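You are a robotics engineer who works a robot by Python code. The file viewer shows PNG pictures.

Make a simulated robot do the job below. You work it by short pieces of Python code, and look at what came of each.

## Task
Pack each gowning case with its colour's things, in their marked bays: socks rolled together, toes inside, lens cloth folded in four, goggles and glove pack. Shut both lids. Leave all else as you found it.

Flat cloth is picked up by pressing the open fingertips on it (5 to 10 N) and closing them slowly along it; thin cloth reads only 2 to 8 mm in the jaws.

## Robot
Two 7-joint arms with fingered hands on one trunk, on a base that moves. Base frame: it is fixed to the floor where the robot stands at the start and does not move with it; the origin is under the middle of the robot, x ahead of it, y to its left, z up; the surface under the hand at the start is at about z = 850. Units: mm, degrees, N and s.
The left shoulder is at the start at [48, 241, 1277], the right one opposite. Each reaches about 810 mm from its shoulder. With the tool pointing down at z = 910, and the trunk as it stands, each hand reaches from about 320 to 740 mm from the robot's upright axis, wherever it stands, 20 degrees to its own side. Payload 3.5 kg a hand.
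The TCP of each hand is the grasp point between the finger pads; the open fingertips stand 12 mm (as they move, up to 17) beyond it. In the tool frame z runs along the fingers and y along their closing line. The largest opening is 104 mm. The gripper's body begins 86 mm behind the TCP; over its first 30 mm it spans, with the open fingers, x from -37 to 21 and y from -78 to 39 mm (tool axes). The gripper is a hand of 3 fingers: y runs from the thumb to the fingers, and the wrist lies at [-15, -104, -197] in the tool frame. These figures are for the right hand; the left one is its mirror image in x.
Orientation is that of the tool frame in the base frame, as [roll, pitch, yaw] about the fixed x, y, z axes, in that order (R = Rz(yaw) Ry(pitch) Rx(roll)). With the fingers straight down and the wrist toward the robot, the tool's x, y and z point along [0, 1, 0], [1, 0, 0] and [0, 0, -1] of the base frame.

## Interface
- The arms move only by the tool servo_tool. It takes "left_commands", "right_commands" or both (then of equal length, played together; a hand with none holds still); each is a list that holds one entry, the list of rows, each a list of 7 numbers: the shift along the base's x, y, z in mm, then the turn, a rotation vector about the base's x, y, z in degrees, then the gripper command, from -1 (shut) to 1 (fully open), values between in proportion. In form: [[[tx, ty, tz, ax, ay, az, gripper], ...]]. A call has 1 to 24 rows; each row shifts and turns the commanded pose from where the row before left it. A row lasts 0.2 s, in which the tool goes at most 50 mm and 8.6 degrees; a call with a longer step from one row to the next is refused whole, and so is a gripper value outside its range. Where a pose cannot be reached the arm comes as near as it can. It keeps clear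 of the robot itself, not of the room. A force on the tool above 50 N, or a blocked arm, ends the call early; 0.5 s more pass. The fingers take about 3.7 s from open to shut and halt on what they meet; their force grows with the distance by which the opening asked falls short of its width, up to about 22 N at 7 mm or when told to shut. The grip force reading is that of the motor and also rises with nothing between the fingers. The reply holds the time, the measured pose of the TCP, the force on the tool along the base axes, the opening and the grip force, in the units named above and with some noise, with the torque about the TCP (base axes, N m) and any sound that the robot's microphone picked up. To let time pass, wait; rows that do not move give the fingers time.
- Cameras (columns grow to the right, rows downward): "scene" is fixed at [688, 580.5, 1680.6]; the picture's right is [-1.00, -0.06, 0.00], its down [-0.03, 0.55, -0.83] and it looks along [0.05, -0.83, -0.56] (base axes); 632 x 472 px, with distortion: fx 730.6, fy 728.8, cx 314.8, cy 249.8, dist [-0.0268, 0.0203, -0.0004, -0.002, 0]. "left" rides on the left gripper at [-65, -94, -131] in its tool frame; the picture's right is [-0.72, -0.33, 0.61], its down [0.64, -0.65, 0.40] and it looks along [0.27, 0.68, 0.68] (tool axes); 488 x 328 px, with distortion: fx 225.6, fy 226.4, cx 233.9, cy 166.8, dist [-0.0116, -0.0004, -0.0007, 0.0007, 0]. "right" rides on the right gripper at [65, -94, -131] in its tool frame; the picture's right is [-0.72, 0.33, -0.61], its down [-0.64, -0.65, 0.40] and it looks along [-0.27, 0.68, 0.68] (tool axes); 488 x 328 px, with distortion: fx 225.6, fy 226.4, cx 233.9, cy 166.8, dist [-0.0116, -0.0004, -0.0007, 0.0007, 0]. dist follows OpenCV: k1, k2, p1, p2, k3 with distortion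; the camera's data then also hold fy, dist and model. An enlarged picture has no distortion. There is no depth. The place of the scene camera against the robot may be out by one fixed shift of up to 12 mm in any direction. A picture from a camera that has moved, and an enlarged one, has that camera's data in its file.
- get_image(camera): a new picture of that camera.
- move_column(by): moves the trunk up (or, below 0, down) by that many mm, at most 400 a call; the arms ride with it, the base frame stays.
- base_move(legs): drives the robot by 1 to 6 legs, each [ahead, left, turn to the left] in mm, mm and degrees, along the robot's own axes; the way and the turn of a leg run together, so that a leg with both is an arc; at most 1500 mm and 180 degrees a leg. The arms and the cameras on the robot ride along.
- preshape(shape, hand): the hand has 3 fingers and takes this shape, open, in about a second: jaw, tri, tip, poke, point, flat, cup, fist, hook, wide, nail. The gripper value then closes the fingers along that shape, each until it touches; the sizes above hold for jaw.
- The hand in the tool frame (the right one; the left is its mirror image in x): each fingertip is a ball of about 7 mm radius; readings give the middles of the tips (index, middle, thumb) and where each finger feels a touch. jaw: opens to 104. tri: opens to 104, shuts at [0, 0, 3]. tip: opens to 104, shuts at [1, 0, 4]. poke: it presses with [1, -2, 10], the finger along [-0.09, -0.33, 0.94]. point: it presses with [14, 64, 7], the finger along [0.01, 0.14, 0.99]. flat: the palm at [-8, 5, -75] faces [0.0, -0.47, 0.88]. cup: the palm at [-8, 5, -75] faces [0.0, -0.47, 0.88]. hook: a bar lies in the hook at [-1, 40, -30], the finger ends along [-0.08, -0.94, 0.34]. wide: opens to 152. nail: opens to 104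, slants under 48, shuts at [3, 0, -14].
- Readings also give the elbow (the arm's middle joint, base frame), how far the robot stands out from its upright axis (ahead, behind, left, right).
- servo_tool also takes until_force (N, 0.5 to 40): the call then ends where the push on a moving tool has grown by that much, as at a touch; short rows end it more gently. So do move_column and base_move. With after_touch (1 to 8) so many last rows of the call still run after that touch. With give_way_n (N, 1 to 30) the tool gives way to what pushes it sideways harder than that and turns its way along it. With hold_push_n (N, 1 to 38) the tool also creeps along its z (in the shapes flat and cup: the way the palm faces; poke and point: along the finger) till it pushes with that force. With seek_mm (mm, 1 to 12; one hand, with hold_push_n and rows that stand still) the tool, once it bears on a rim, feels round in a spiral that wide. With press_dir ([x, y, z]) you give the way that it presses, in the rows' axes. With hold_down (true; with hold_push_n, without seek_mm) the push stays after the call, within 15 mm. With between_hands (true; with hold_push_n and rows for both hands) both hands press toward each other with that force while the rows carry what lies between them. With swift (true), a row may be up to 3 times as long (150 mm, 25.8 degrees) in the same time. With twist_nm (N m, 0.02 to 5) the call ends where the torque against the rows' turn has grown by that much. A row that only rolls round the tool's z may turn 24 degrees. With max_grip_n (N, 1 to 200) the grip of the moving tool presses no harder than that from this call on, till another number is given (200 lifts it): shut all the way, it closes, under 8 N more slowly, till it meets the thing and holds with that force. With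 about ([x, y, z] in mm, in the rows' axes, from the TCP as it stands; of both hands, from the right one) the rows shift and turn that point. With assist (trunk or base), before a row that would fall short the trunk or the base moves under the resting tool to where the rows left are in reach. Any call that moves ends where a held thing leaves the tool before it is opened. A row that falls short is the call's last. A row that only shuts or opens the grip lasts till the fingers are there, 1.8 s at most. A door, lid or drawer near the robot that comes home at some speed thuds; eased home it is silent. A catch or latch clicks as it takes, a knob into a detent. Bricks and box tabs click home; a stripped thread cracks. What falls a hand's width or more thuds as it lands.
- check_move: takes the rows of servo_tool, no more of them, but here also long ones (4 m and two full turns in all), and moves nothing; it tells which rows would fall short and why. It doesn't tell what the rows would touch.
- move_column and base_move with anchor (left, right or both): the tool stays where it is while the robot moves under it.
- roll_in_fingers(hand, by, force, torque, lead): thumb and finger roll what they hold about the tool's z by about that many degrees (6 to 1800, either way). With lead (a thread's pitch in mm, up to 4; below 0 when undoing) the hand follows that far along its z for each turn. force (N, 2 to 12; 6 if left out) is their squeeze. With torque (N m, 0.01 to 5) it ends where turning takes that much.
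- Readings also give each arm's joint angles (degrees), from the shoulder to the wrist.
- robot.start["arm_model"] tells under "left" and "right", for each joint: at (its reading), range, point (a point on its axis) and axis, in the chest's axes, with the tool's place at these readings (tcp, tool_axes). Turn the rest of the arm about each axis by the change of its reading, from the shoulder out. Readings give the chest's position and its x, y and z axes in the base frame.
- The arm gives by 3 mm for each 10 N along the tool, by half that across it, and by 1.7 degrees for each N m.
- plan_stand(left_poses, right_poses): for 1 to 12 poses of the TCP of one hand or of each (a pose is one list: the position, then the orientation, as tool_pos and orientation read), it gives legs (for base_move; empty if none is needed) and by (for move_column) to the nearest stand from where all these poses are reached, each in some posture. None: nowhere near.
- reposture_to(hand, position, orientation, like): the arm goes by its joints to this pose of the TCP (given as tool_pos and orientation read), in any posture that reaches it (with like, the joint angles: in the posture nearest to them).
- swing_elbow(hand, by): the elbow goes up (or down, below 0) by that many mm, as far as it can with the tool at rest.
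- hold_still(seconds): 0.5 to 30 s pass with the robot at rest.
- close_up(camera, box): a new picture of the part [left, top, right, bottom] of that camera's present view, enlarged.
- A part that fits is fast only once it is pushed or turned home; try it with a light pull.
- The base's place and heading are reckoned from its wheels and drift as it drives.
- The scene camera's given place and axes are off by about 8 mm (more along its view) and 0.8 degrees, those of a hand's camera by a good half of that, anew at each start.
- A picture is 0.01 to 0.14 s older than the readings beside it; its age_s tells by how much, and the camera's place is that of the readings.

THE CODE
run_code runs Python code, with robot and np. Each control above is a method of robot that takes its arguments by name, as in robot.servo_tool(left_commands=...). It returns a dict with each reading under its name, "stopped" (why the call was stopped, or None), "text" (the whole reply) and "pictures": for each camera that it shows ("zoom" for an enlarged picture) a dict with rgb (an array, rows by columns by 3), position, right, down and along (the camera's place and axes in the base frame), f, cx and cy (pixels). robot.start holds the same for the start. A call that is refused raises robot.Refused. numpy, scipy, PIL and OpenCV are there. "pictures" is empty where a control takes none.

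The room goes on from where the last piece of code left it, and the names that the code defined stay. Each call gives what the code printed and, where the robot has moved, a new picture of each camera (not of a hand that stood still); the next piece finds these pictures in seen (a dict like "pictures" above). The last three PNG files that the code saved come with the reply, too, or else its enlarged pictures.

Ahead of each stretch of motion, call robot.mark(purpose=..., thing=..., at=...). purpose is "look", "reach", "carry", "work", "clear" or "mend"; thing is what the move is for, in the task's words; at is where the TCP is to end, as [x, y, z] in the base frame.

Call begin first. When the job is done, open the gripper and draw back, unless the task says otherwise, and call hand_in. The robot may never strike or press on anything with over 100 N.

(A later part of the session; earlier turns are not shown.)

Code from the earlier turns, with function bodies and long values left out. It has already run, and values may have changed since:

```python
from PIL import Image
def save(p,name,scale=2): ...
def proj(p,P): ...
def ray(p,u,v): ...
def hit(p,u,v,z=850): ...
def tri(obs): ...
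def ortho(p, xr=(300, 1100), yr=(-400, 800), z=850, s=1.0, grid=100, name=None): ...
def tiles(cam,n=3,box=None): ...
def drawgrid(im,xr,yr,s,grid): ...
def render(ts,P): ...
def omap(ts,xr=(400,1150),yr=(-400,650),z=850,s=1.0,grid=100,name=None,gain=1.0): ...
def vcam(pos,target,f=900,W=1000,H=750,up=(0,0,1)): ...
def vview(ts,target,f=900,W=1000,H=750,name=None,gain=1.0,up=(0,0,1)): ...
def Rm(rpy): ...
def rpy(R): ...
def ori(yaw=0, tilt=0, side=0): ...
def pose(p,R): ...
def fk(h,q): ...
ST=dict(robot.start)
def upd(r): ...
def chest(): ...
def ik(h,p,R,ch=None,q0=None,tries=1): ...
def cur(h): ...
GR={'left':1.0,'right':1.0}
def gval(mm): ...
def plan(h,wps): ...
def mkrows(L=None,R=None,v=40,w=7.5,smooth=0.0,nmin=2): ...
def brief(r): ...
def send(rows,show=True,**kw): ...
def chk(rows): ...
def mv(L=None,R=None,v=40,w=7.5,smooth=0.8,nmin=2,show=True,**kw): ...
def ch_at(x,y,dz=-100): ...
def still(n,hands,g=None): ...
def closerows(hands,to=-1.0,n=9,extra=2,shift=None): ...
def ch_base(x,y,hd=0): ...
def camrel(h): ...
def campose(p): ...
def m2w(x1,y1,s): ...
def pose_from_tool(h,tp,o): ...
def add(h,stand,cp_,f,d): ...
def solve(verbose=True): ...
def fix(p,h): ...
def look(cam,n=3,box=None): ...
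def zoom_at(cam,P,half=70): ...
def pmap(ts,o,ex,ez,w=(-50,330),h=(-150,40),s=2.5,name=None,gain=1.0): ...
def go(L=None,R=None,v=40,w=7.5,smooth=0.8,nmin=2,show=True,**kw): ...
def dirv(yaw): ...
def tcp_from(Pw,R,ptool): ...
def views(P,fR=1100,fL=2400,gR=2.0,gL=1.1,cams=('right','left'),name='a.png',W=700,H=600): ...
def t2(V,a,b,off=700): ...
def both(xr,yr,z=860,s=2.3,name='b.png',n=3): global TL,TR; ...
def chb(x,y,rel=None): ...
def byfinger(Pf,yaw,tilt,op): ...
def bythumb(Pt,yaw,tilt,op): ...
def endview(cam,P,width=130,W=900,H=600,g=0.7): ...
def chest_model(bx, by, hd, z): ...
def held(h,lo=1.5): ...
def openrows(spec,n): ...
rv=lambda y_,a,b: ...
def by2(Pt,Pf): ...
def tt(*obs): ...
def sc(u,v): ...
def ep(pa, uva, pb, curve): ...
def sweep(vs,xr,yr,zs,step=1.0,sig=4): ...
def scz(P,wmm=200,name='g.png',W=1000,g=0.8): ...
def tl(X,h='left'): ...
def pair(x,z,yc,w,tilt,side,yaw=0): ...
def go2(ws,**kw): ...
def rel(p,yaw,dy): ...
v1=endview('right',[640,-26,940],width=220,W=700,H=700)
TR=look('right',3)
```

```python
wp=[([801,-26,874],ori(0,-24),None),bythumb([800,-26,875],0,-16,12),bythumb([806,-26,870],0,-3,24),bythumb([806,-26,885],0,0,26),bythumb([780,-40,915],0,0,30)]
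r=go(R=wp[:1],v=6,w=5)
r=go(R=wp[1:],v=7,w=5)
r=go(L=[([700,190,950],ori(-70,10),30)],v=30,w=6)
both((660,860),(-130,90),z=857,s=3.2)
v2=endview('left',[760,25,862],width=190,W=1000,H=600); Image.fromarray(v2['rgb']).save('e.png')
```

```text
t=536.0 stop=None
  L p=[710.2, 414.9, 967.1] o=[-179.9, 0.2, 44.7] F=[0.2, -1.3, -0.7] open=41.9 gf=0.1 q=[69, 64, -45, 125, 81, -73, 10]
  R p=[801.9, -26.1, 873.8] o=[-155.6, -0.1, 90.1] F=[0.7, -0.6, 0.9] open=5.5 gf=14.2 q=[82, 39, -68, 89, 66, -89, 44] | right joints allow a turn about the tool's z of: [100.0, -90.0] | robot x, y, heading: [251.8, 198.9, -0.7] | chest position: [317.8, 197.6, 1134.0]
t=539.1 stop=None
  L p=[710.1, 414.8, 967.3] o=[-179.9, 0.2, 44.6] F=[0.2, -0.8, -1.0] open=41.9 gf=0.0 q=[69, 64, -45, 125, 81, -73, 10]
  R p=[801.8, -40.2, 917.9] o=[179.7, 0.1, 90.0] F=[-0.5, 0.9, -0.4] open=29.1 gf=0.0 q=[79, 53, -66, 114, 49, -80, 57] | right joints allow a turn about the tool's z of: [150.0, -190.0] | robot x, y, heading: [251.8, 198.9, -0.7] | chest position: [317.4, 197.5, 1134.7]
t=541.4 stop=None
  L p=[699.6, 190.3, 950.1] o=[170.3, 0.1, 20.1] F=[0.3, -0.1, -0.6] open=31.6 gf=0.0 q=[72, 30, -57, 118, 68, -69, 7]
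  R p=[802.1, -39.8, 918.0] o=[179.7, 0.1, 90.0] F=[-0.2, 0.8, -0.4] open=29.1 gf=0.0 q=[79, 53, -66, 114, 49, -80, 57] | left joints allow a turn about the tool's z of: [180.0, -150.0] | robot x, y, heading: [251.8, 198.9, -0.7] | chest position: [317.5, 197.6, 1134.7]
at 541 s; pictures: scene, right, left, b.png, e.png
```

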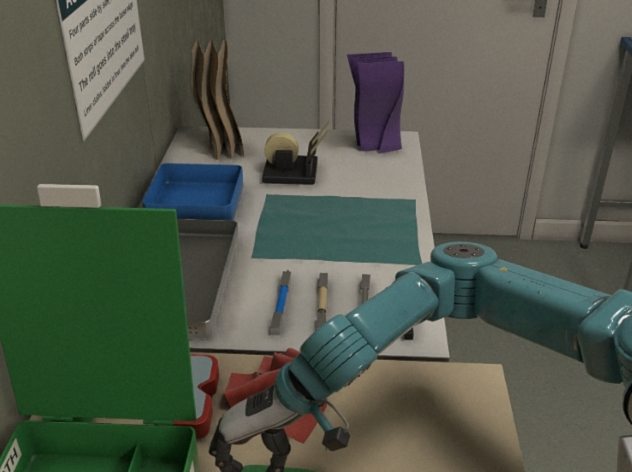

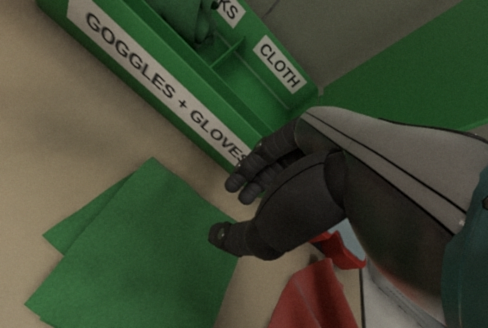

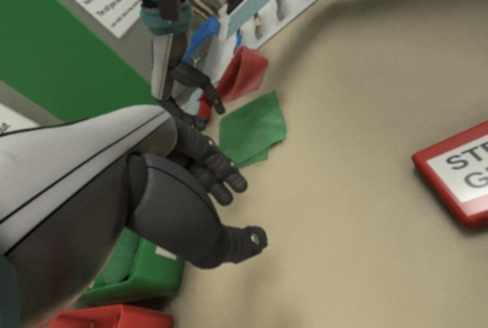

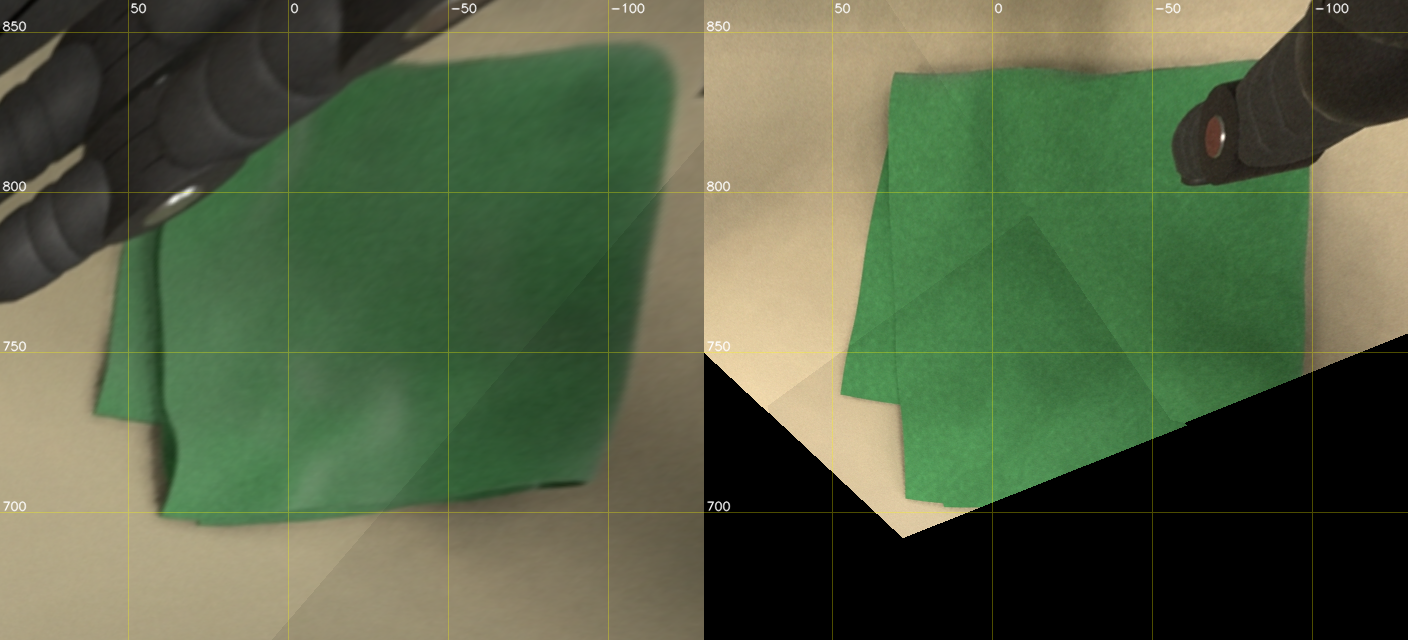

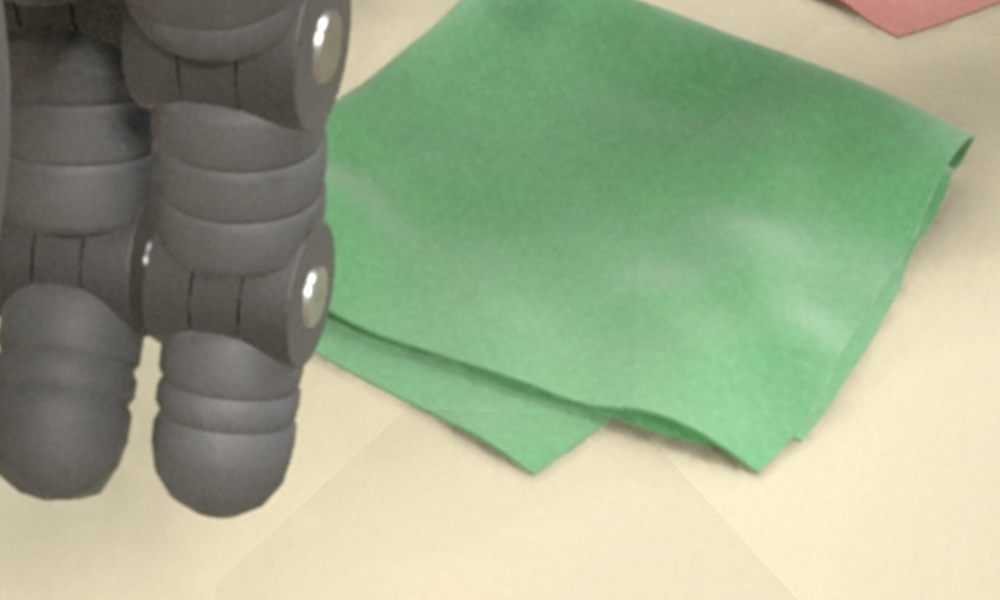

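```python
robot.mark(purpose='work',thing='green lens cloth',at=[726,26,863])
r=upd(robot.preshape(shape='tip',hand='right')); GR['right']=1.0; brief(r); print(ST['right_fingertips'])
r=go(R=[([750,5,910],ori(22,0),70),([726,26,884],ori(40,0),38)],v=9,w=5)
r=send(still(3,['right']))
p,R=cur('right'); print([(p+R.apply(t)).round(1) for t in ST['right_fingertips']],ST['right_fingertips'])
both((670,800),(-40,90),z=853,s=5)
```

```text
t=542.3 stop=None
  L p=[699.5, 190.3, 950.1] o=[170.3, 0.2, 20.1] F=[0.1, -0.3, -0.9] open=31.3 gf=0.1 q=[72, 30, -57, 118, 68, -69, 7]
  R p=[802.0, -39.9, 917.9] o=[179.7, 0.1, 90.0] F=[-0.1, 0.9, -0.4] open=91.0 gf=0.1 q=[79, 53, -66, 114, 49, -80, 57] | robot x, y, heading: [251.8, 198.9, -0.7] | chest position: [317.5, 197.6, 1134.7]
[[-0.1, 58.5, 2.1], [-8.9, -4.5, -44.1], [-0.3, -57.4, 1.1]]
t=545.7 stop=None
  L p=[699.5, 190.3, 950.2] o=[170.3, 0.2, 20.1] F=[0.1, -0.6, -0.8] open=31.3 gf=0.1 q=[72, 30, -57, 118, 68, -69, 7]
  R p=[725.7, 25.8, 883.9] o=[179.8, -0.1, 129.8] F=[0.3, 0.6, -0.4] open=39.4 gf=0.0 q=[73, 57, -67, 123, 62, -62, 25] | right joints allow a turn about the tool's z of: [130.0, -200.0] | robot x, y, heading: [251.8, 198.9, -0.7] | chest position: [317.4, 197.6, 1134.7]
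t=546.4 stop=None
  L p=[699.5, 190.3, 950.2] o=[170.3, 0.2, 20.1] F=[0.5, -0.2, -0.7] open=31.3 gf=0.1 q=[72, 30, -57, 118, 68, -69, 7]
  R p=[726.0, 25.6, 884.2] o=[179.8, -0.1, 129.7] F=[0.4, 0.7, -0.5] open=37.2 gf=0.2 q=[73, 57, -67, 123, 62, -62, 25] | left_mean force: [0.32, -0.24, -0.83] | right_mean force: [0.28, 0.85, -0.44] | right joints allow a turn about the tool's z of: [130.0, -200.0] | robot x, y, heading: [251.8, 198.9, -0.7] | chest position: [317.5, 197.6, 1134.7]
[array([745.8,  42.7, 879.7]), array([728.9,  16.1, 931.1]), array([705.9,   7.7, 880.4])] [[0.5, 26.2, 4.6], [-9.1, -3.7, -46.9], [-0.9, -26.9, 3.7]]
at 546 s; pictures: scene, right, b.png
```

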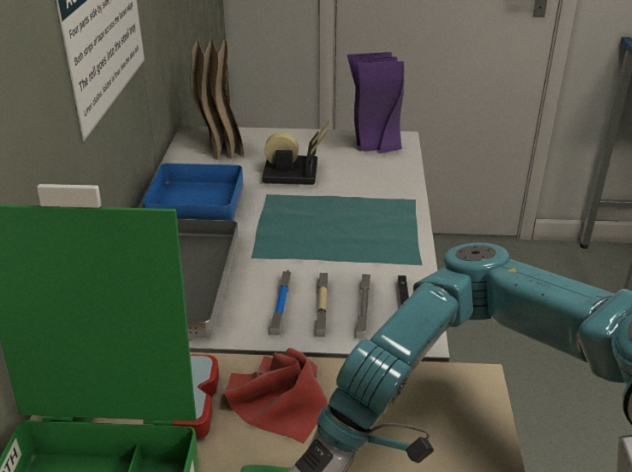

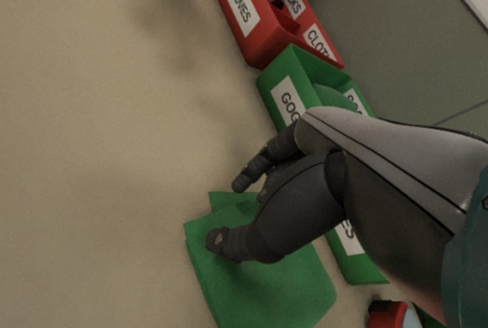

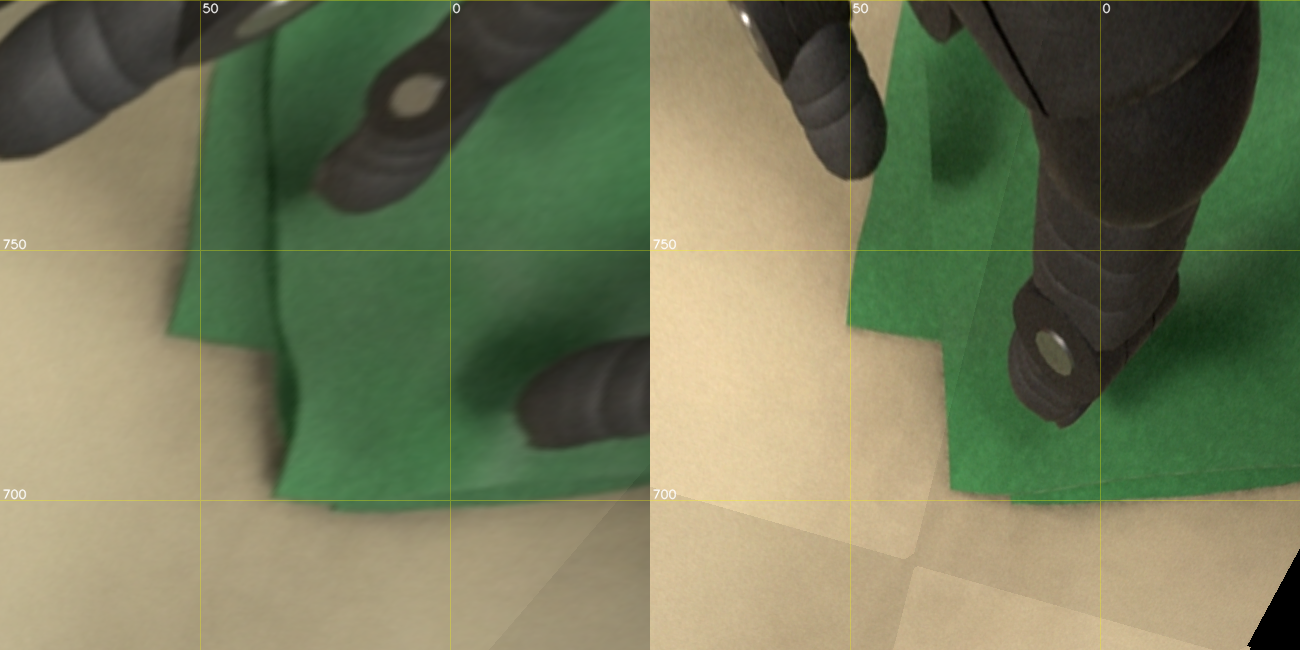

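```python
r=go(R=[([725.5,26.3,866],ori(41,0),37)],v=7,show=False)
r=send(still(5,['right']),hold_push_n=4)
r=send(openrows({'right':(10,[0,0,0],[0,0,0])},9),hold_push_n=4,max_grip_n=12)
both((660,860),(-130,90),z=855,s=3.2)
v2=endview('left',[760,20,862],width=170,W=1000,H=600); Image.fromarray(v2['rgb']).save('e.png')
```

```text
t=548.8 stop=None
  L p=[699.4, 190.4, 950.2] o=[170.3, 0.2, 20.1] F=[0.2, -0.5, -0.7] open=31.3 gf=0.2 q=[72, 30, -57, 118, 68, -69, 7]
  R p=[725.2, 26.6, 862.7] o=[-179.6, 0.0, 131.3] F=[-0.2, 0.1, 4.6] open=36.6 gf=0.0 q=[71, 57, -69, 122, 60, -60, 23] | left_mean force: [0.36, -0.23, -0.8] | right_mean force: [-0.29, 0.48, 2.15] | right joints allow a turn about the tool's z of: [140.0, -190.0] | robot x, y, heading: [251.8, 198.9, -0.7] | chest position: [317.2, 197.6, 1134.7]
t=553.1 stop=None
  L p=[699.3, 190.4, 950.4] o=[170.2, 0.1, 20.1] F=[0.2, -0.5, -0.4] open=31.3 gf=0.0 q=[72, 30, -57, 118, 68, -69, 7]
  R p=[725.1, 26.3, 861.5] o=[-179.7, 0.0, 131.3] F=[-0.7, -0.1, 4.6] open=9.2 gf=1.9 q=[70, 57, -69, 122, 60, -59, 23] | left_mean force: [0.35, -0.35, -0.72] | right_mean force: [-0.67, 0.48, 3.81] | right joints allow a turn about the tool's z of: [140.0, -190.0] | robot x, y, heading: [251.8, 198.9, -0.7] | chest position: [317.1, 197.7, 1134.7]
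at 553 s; pictures: scene, right, b.png, e.png
```

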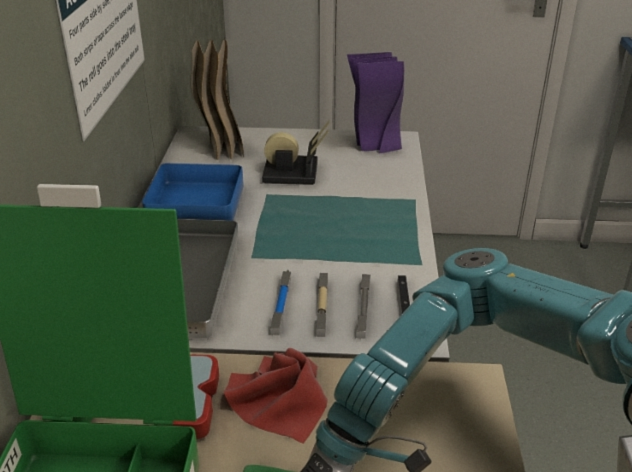

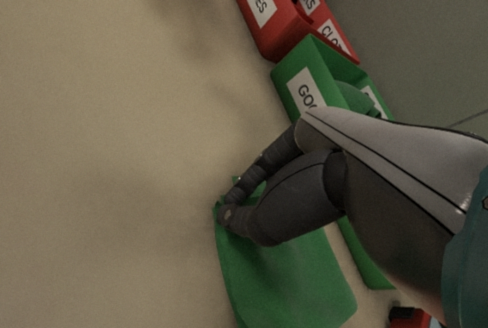

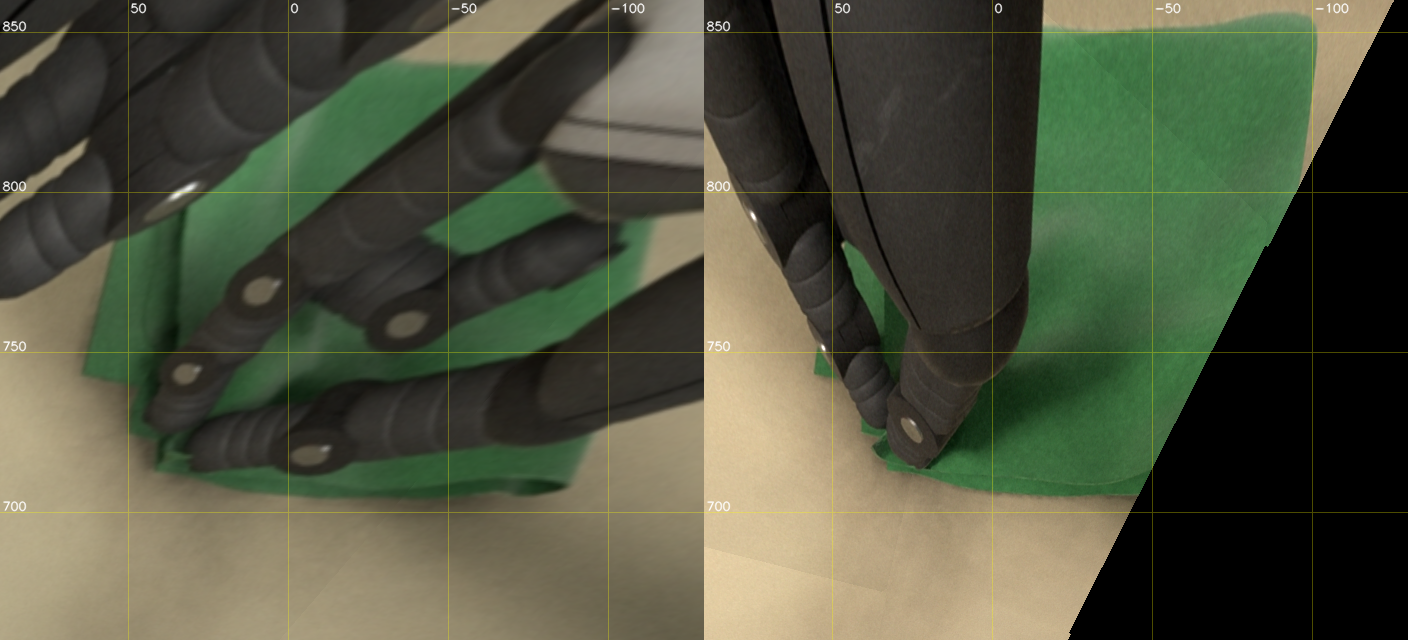

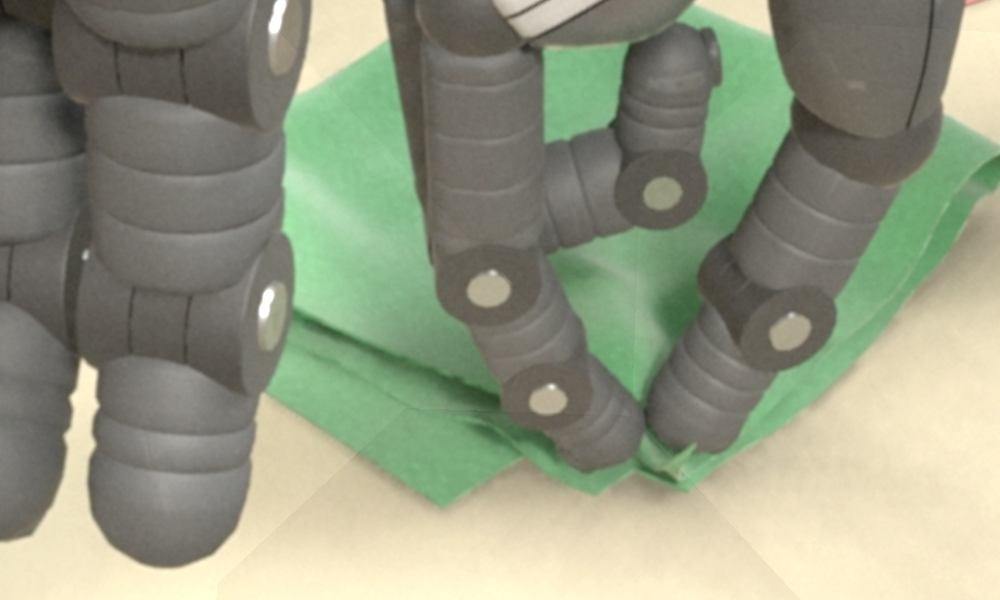

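```python
r=go(R=[([726,27,872],ori(41,4),12),([731,32,888],ori(41,0),38)],v=5,w=4)
both((660,860),(-130,90),z=854,s=3.2)
v2=endview('left',[755,25,858],width=150,W=1000,H=600); Image.fromarray(v2['rgb']).save('e.png')
```

```text
t=555.2 stop=None
  L p=[699.6, 190.3, 950.2] o=[170.3, 0.2, 20.1] F=[0.5, -0.5, -0.8] open=31.3 gf=0.0 q=[72, 30, -57, 118, 68, -69, 7]
  R p=[731.3, 32.0, 885.7] o=[-179.8, 0.0, 130.9] F=[0.1, 0.5, -0.4] open=36.8 gf=0.0 q=[73, 55, -67, 122, 63, -63, 23] | right joints allow a turn about the tool's z of: [140.0, -190.0] | robot x, y, heading: [251.8, 198.9, -0.7] | chest position: [317.5, 197.6, 1134.7]
at 555 s; pictures: scene, right, b.png, e.png
```

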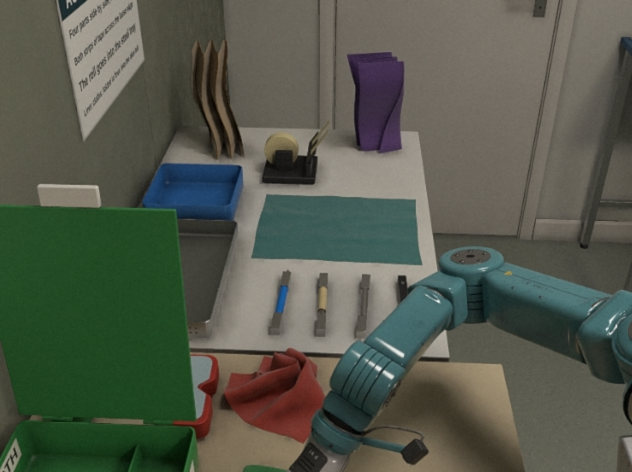

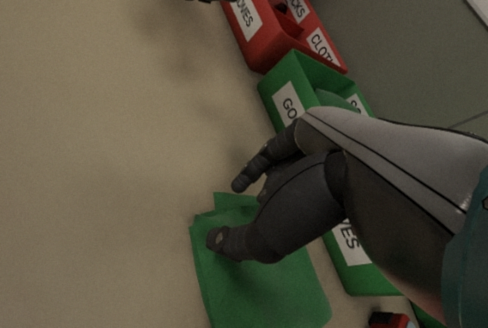

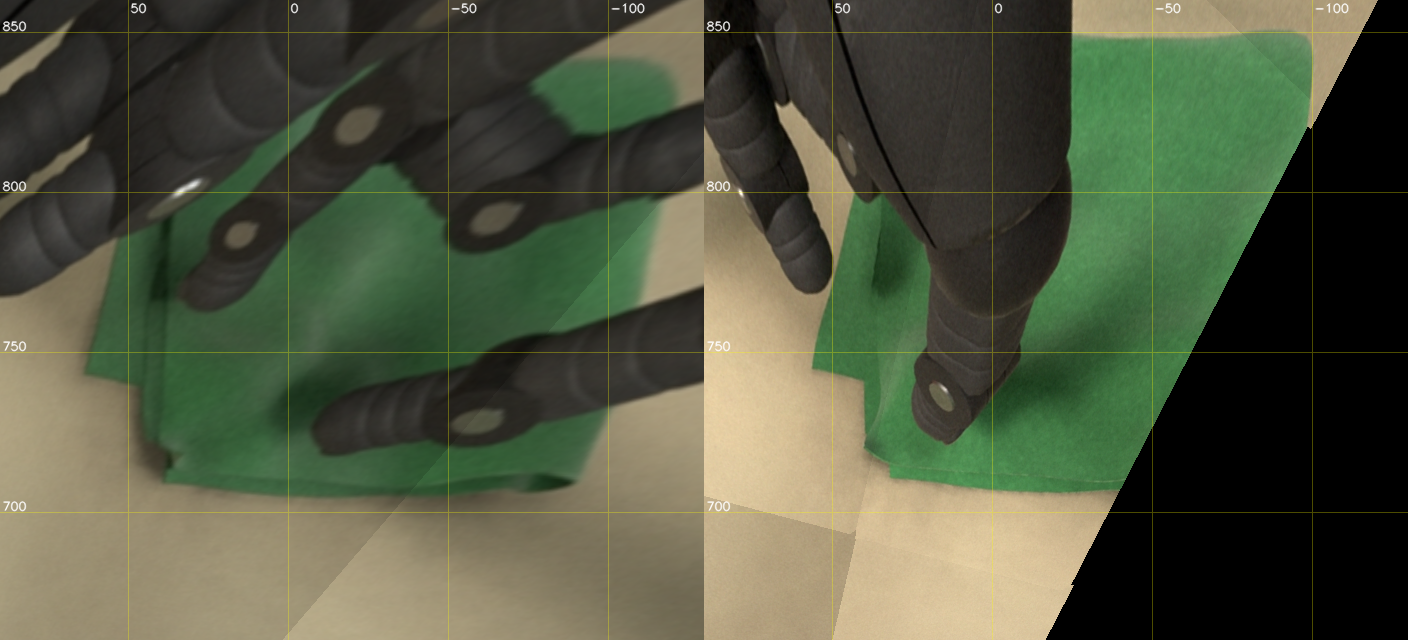

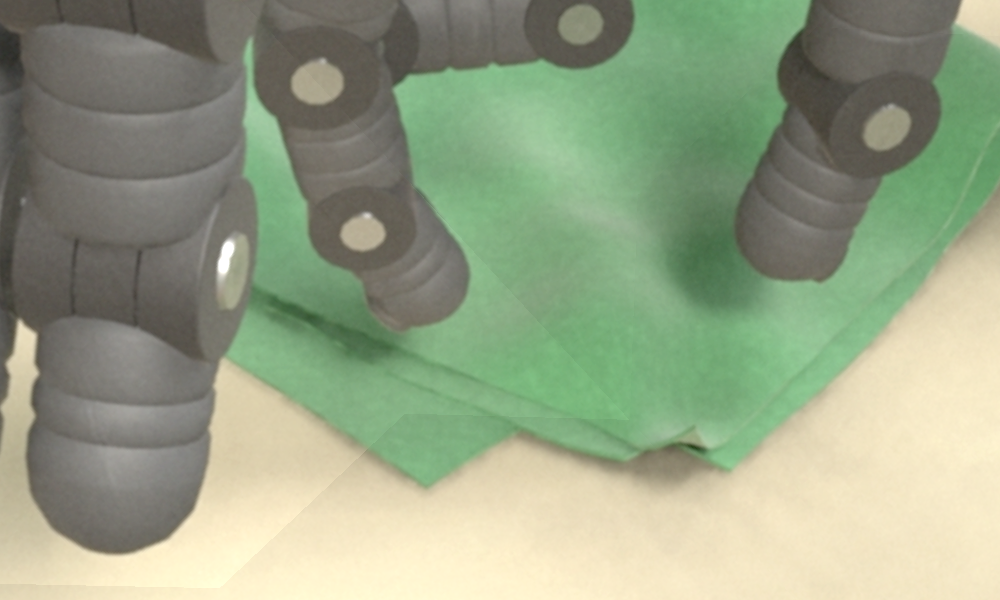

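```python
r=go(R=[([735,31.5,866],ori(42,0),36)],v=7,show=False)
r=send(still(5,['right']),hold_push_n=4,show=False)
r=send(openrows({'right':(11,[0,0,0],[0,0,0])},8),hold_push_n=4,max_grip_n=12)
r=go(R=[([735,32,874],ori(42,3),13),([738,15,915],ori(30,0),38)],v=7,w=4)
both((660,880),(-130,90),z=854,s=3.1)
v2=endview('left',[765,15,858],width=170,W=1000,H=600); Image.fromarray(v2['rgb']).save('e.png')
```

```text
t=562.5 stop=None
  L p=[699.3, 190.4, 950.4] o=[170.2, 0.2, 20.1] F=[0.3, -0.2, -0.6] open=31.3 gf=0.0 q=[72, 30, -57, 118, 68, -69, 7]
  R p=[734.9, 31.7, 861.9] o=[179.8, 0.3, 131.9] F=[-0.8, 0.6, 4.9] open=7.8 gf=2.8 q=[70, 55, -68, 120, 60, -59, 21] | left_mean force: [0.33, -0.49, -0.62] | right_mean force: [-0.29, 0.82, 3.83] | right joints allow a turn about the tool's z of: [120.0, -190.0] | robot x, y, heading: [251.8, 198.9, -0.7] | chest position: [317.2, 197.7, 1134.7]
t=565.0 stop=None
  L p=[699.6, 190.3, 950.2] o=[170.3, 0.2, 20.1] F=[0.6, -0.8, -0.5] open=31.3 gf=0.1 q=[72, 30, -57, 118, 68, -69, 7]
  R p=[738.2, 15.7, 912.8] o=[179.8, -0.2, 120.1] F=[-0.1, 0.7, -0.4] open=37.6 gf=0.0 q=[75, 56, -64, 124, 60, -69, 34] | right joints allow a turn about the tool's z of: [130.0, -200.0] | robot x, y, heading: [251.8, 198.9, -0.7] | chest position: [317.5, 197.6, 1134.7]
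at 565 s; pictures: scene, right, b.png, e.png
```

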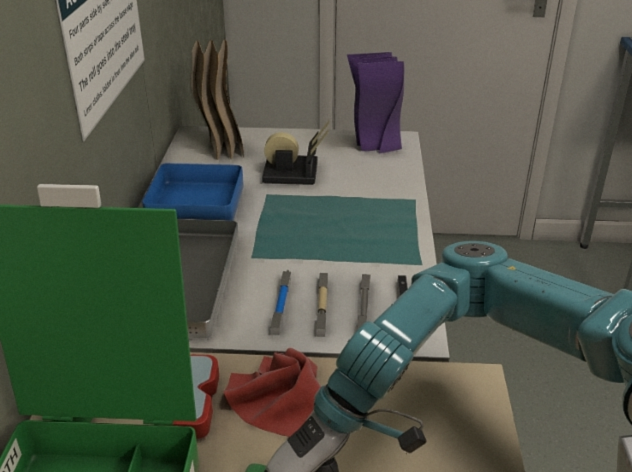

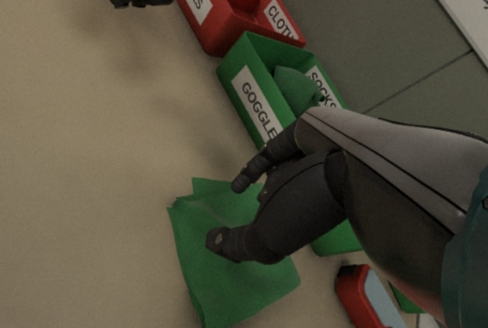

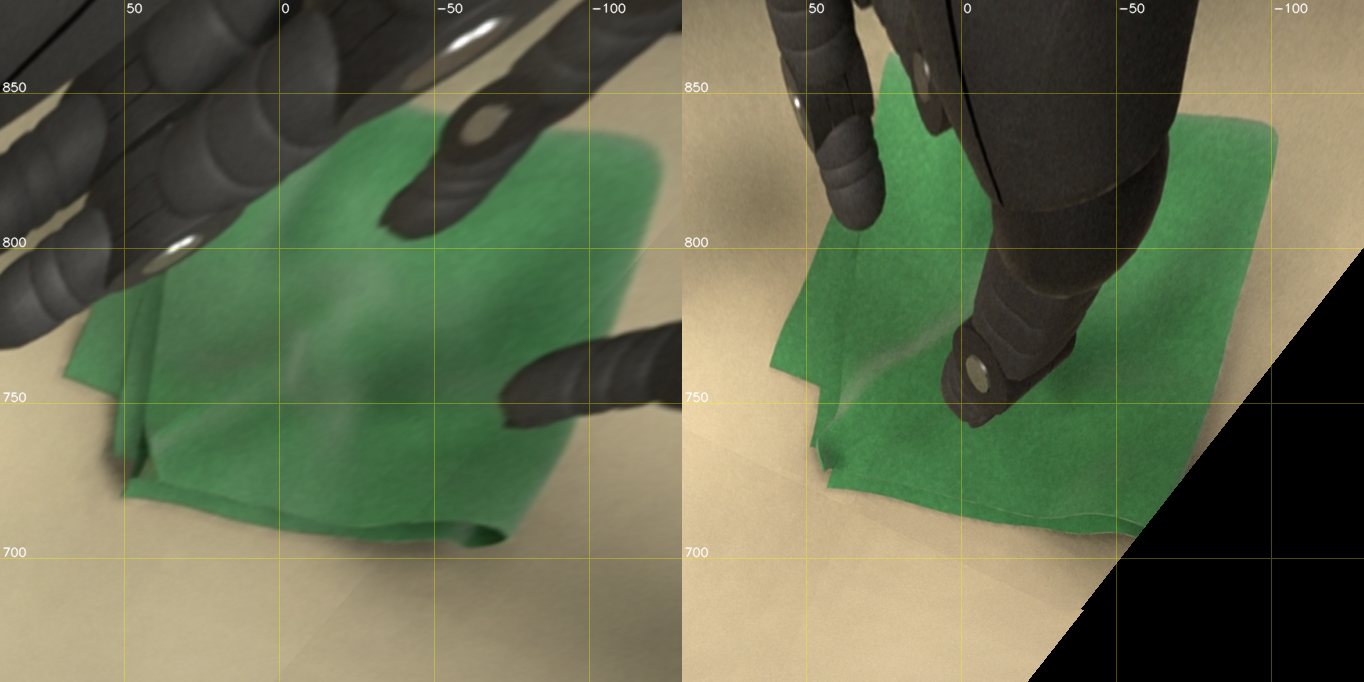

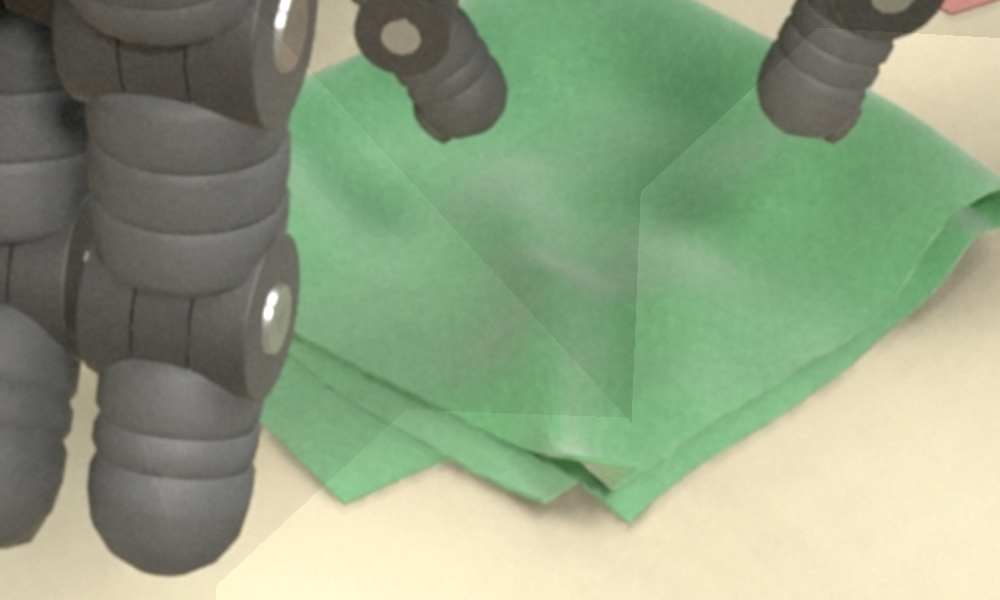

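```python
r=go(R=[([749,38,885],ori(34,-5),30),([750.5,40,866],ori(34,-5),29)],v=9,show=False)
r=send(still(5,['right']),hold_push_n=7)
p,R=cur('right'); print([(p+R.apply(t)).round(1) for t in ST['right_fingertips']],ST.get('right_touch'))
V=views([750,40,858],name='a.png')
```

```text
t=568.2 stop=None
  L p=[699.2, 190.5, 950.1] o=[170.3, 0.2, 20.1] F=[0.6, -0.6, -0.7] open=31.3 gf=0.1 q=[72, 30, -57, 118, 68, -69, 7]
  R p=[750.4, 39.8, 863.6] o=[-175.5, -0.2, 124.1] F=[1.4, -0.1, 7.6] open=30.0 gf=0.1 q=[73, 48, -68, 115, 58, -69, 29] | left_mean force: [0.48, -0.64, -0.66] | right_mean force: [0.81, -0.18, 5.01] | right_touch: [[2.9, 22.7, 11.5], -, -] | right joints allow a turn about the tool's z of: [90.0, -190.0] | robot x, y, heading: [251.8, 198.9, -0.7] | chest position: [317.1, 197.8, 1134.7]
[array([768.2,  51.3, 858.2]), array([754.7,  32.8, 911.3]), array([731.2,  27. , 862.3])] [[2.9, 22.7, 11.5], None, None]
at 568 s; pictures: scene, right, a.png
```

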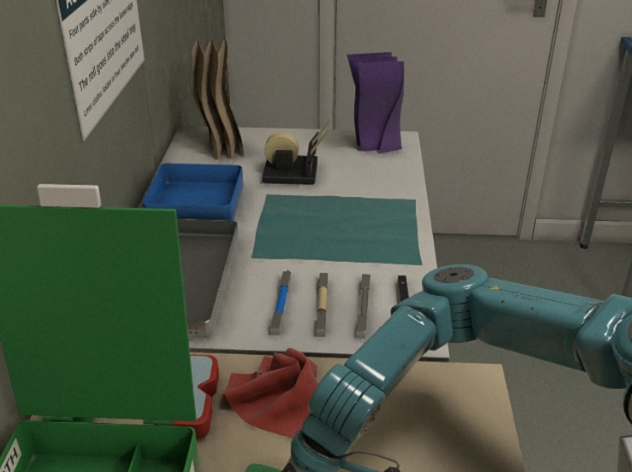

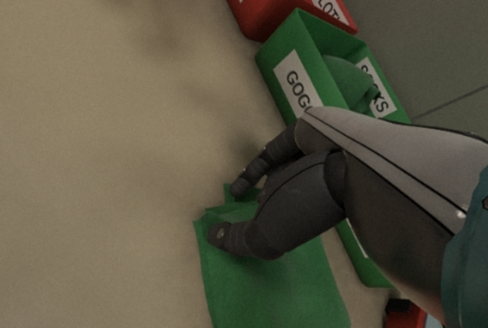

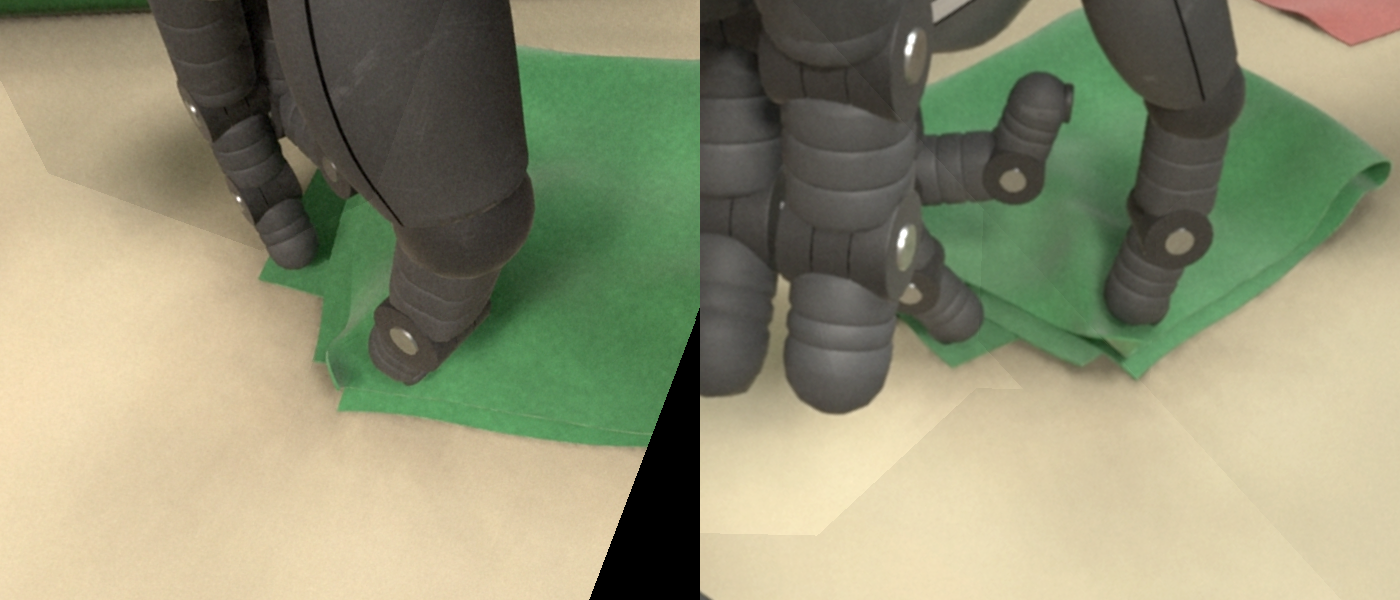

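```python
r=send({'right':[[0,0,0,*map(float,rv(34,-5,-2.8)/2),GR['right']]]*2},hold_push_n=7,show=False)
print(ST.get('right_touch'))
r=send(openrows({'right':(4,-12*dirv(34),[0,0,0])},9),hold_push_n=7,max_grip_n=12)
print(ST.get('right_touch'))
V=views([745,35,858],name='a.png')
```

```text
[[2.0, 22.6, 11.6], None, None]
t=571.3 stop=None
  L p=[699.2, 190.5, 950.3] o=[170.2, 0.2, 20.1] F=[0.4, -0.9, -0.7] open=31.3 gf=0.1 q=[72, 30, -57, 118, 68, -69, 7]
  R p=[740.7, 33.7, 860.6] o=[-177.2, -0.1, 124.1] F=[1.1, 0.9, 7.0] open=13.8 gf=11.6 q=[71, 51, -67, 119, 56, -67, 30] | right_touch: [[4.2, 8.2, 10.2], -, -] | right joints allow a turn about the tool's z of: [100.0, -190.0] | robot x, y, heading: [251.8, 198.9, -0.7] | chest position: [317.1, 197.8, 1134.7]
[[4.2, 8.2, 10.2], None, None]
at 572 s; pictures: scene, right, a.png
```

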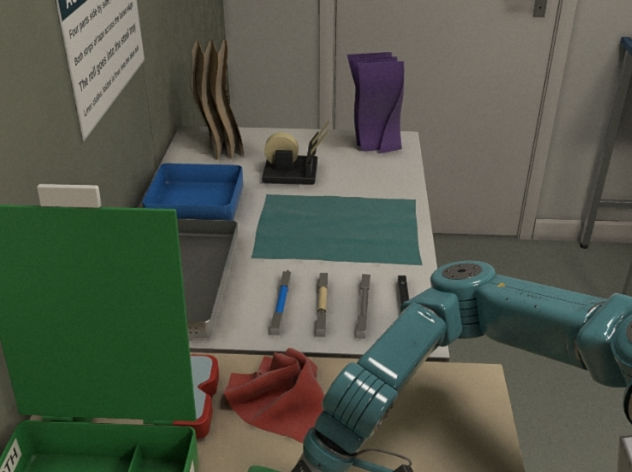

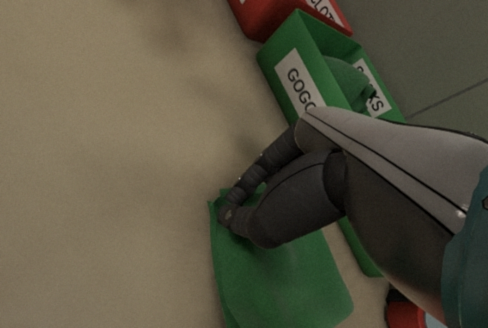

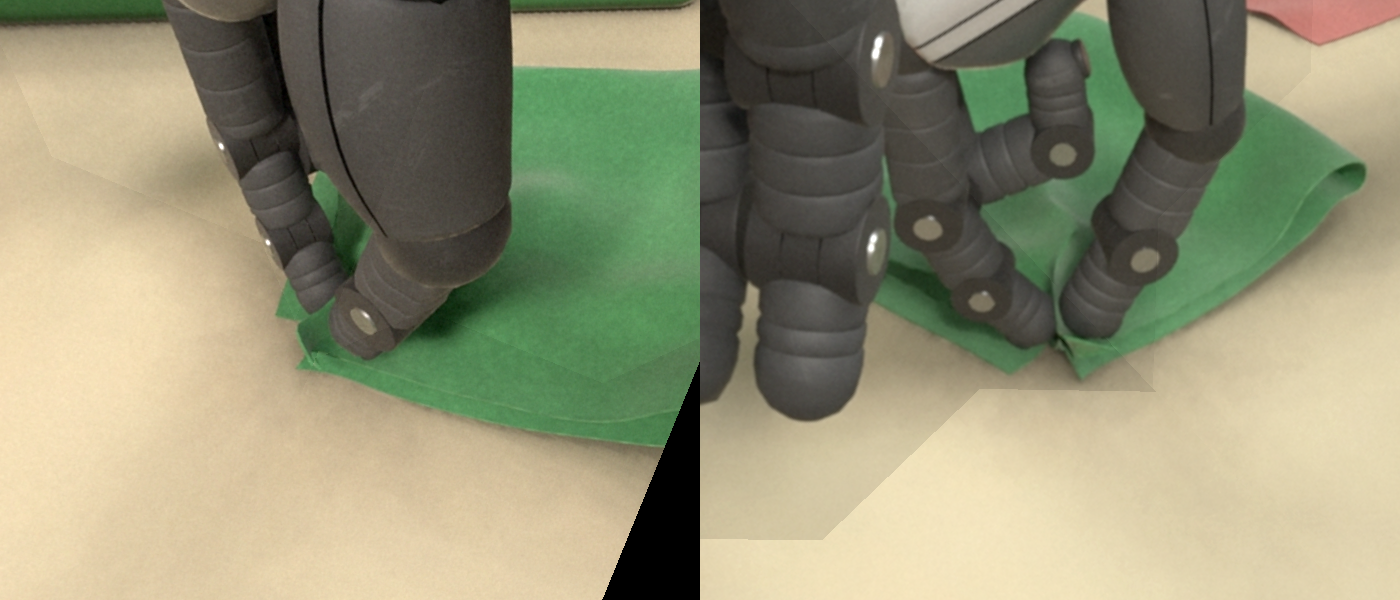

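```python
r=go(R=[([742,34.5,868],ori(34,14),19),([744,32,882],ori(30,8),26),([765,0,915],ori(10,0),44)],v=6,w=5)
both((660,880),(-130,90),z=854,s=3.1)
v2=endview('left',[765,15,858],width=170,W=1000,H=600); Image.fromarray(v2['rgb']).save('e.png')
```

```text
t=579.4 stop=None
  L p=[699.4, 190.3, 949.5] o=[170.3, 0.2, 20.1] F=[0.1, -1.0, -0.8] open=31.3 gf=0.0 q=[72, 30, -57, 118, 68, -69, 7]
  R p=[764.3, -1.4, 910.4] o=[-179.6, -0.2, 100.0] F=[0.0, 0.8, 0.2] open=41.2 gf=0.1 q=[72, 51, -60, 122, 49, -81, 52] | right joints allow a turn about the tool's z of: [120.0, -210.0] | robot x, y, heading: [251.8, 198.9, -0.7] | chest position: [317.4, 197.5, 1134.7]
at 579 s; pictures: scene, right, b.png, e.png
```

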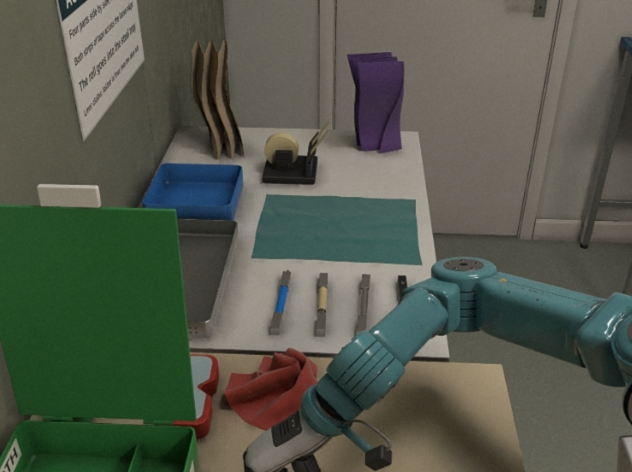

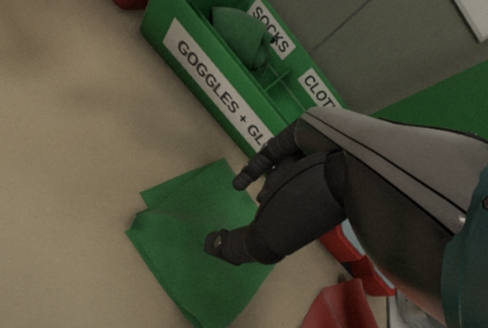

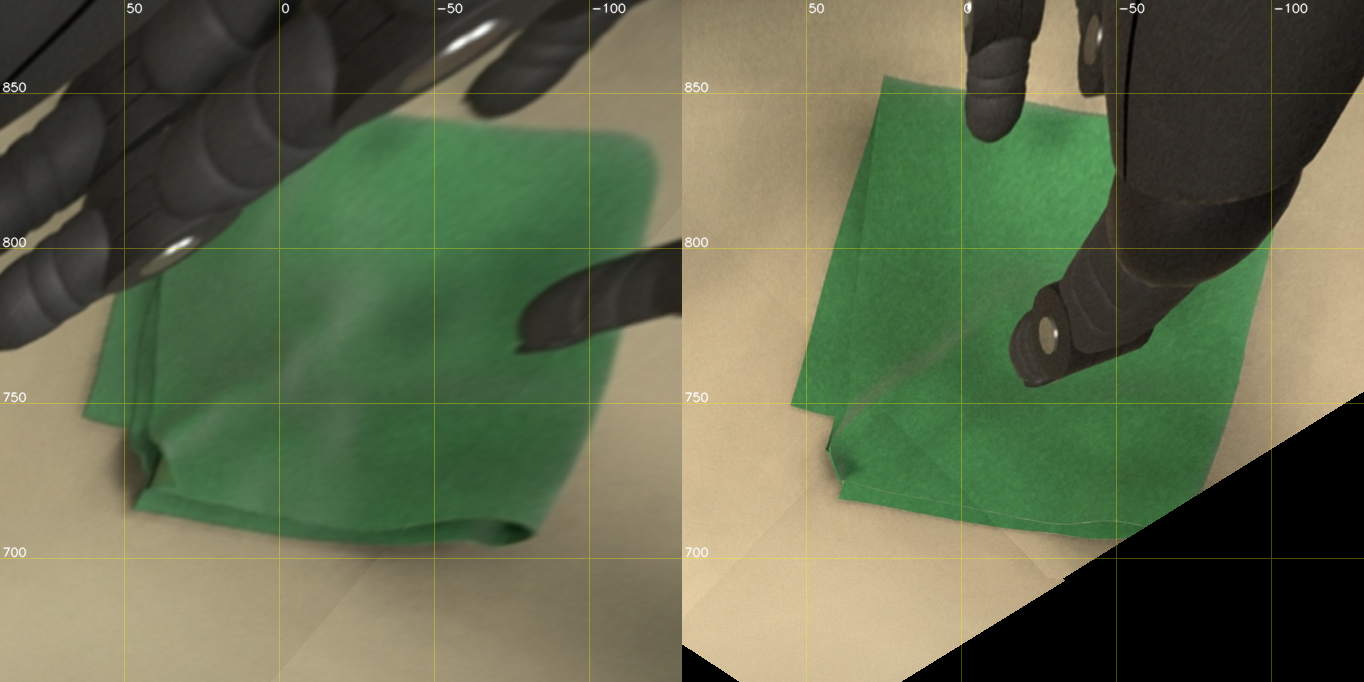

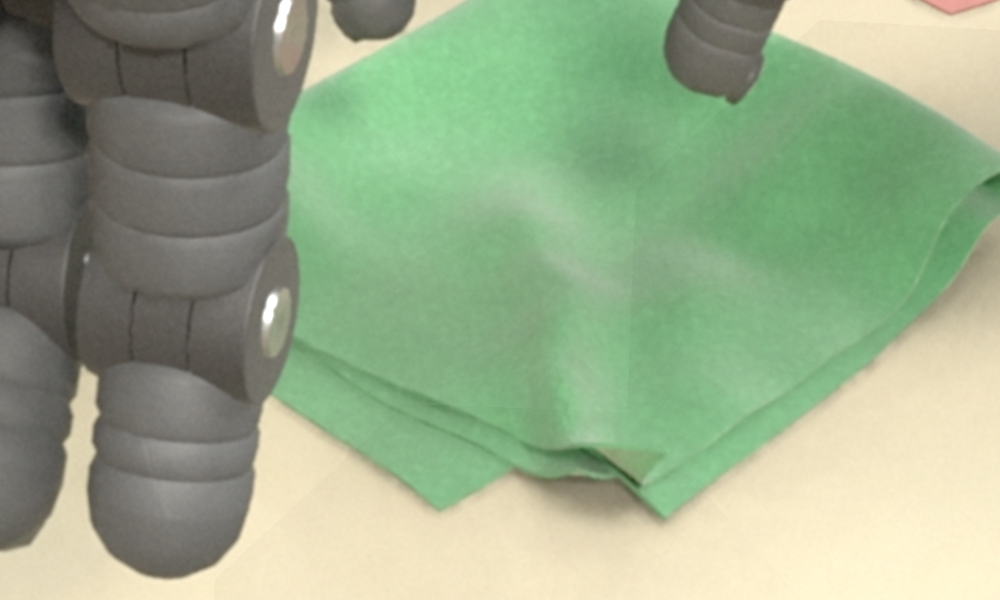

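```python
def bythumbL(Pt,yaw,tilt,op):
    R=ori(yaw,tilt); return (np.array(Pt,float)-R.apply([0,-(op+14)/2,3]),R,op)
def byindex(P,yaw,tilt,op):
    R=ori(yaw,tilt); return (np.array(P,float)-R.apply([0.5,(op+14)/2,4.5]),R,op)
robot.mark(purpose='work',thing='green lens cloth',at=[845,0,866])
r=go(R=[([800,-15,915],ori(50,-5),25),byindex([822,8,885],80,-14,12)],L=[bythumbL([735,150,915],-85,20,26),bythumbL([755,70,885],-98,28,24)],v=14,w=7)
r=go(L=[bythumbL([755,48,870],-98,28,24)],v=8,show=False)
both((690,880),(-40,100),z=853,s=4)
V=views([755,48,858],name='a.png')
```

```text
t=582.5 stop=None
  L p=[752.9, 55.1, 897.1] o=[151.8, -0.3, -8.1] F=[-0.2, -0.9, -1.5] open=25.9 gf=0.1 q=[67, 3, -54, 69, 96, -60, -56]
  R p=[820.3, -2.5, 892.8] o=[-166.3, 0.3, 169.9] F=[0.0, -0.4, 0.3] open=14.2 gf=4.6 q=[83, 35, -64, 76, 88, -84, -43] | left joints allow a turn about the tool's z of: [40.0, -180.0] | right joints allow a turn about the tool's z of: [210.0, -60.0] | robot x, y, heading: [251.8, 198.9, -0.7] | chest position: [317.6, 197.7, 1134.2]
at 584 s; pictures: scene, right, left, b.png, a.png
```

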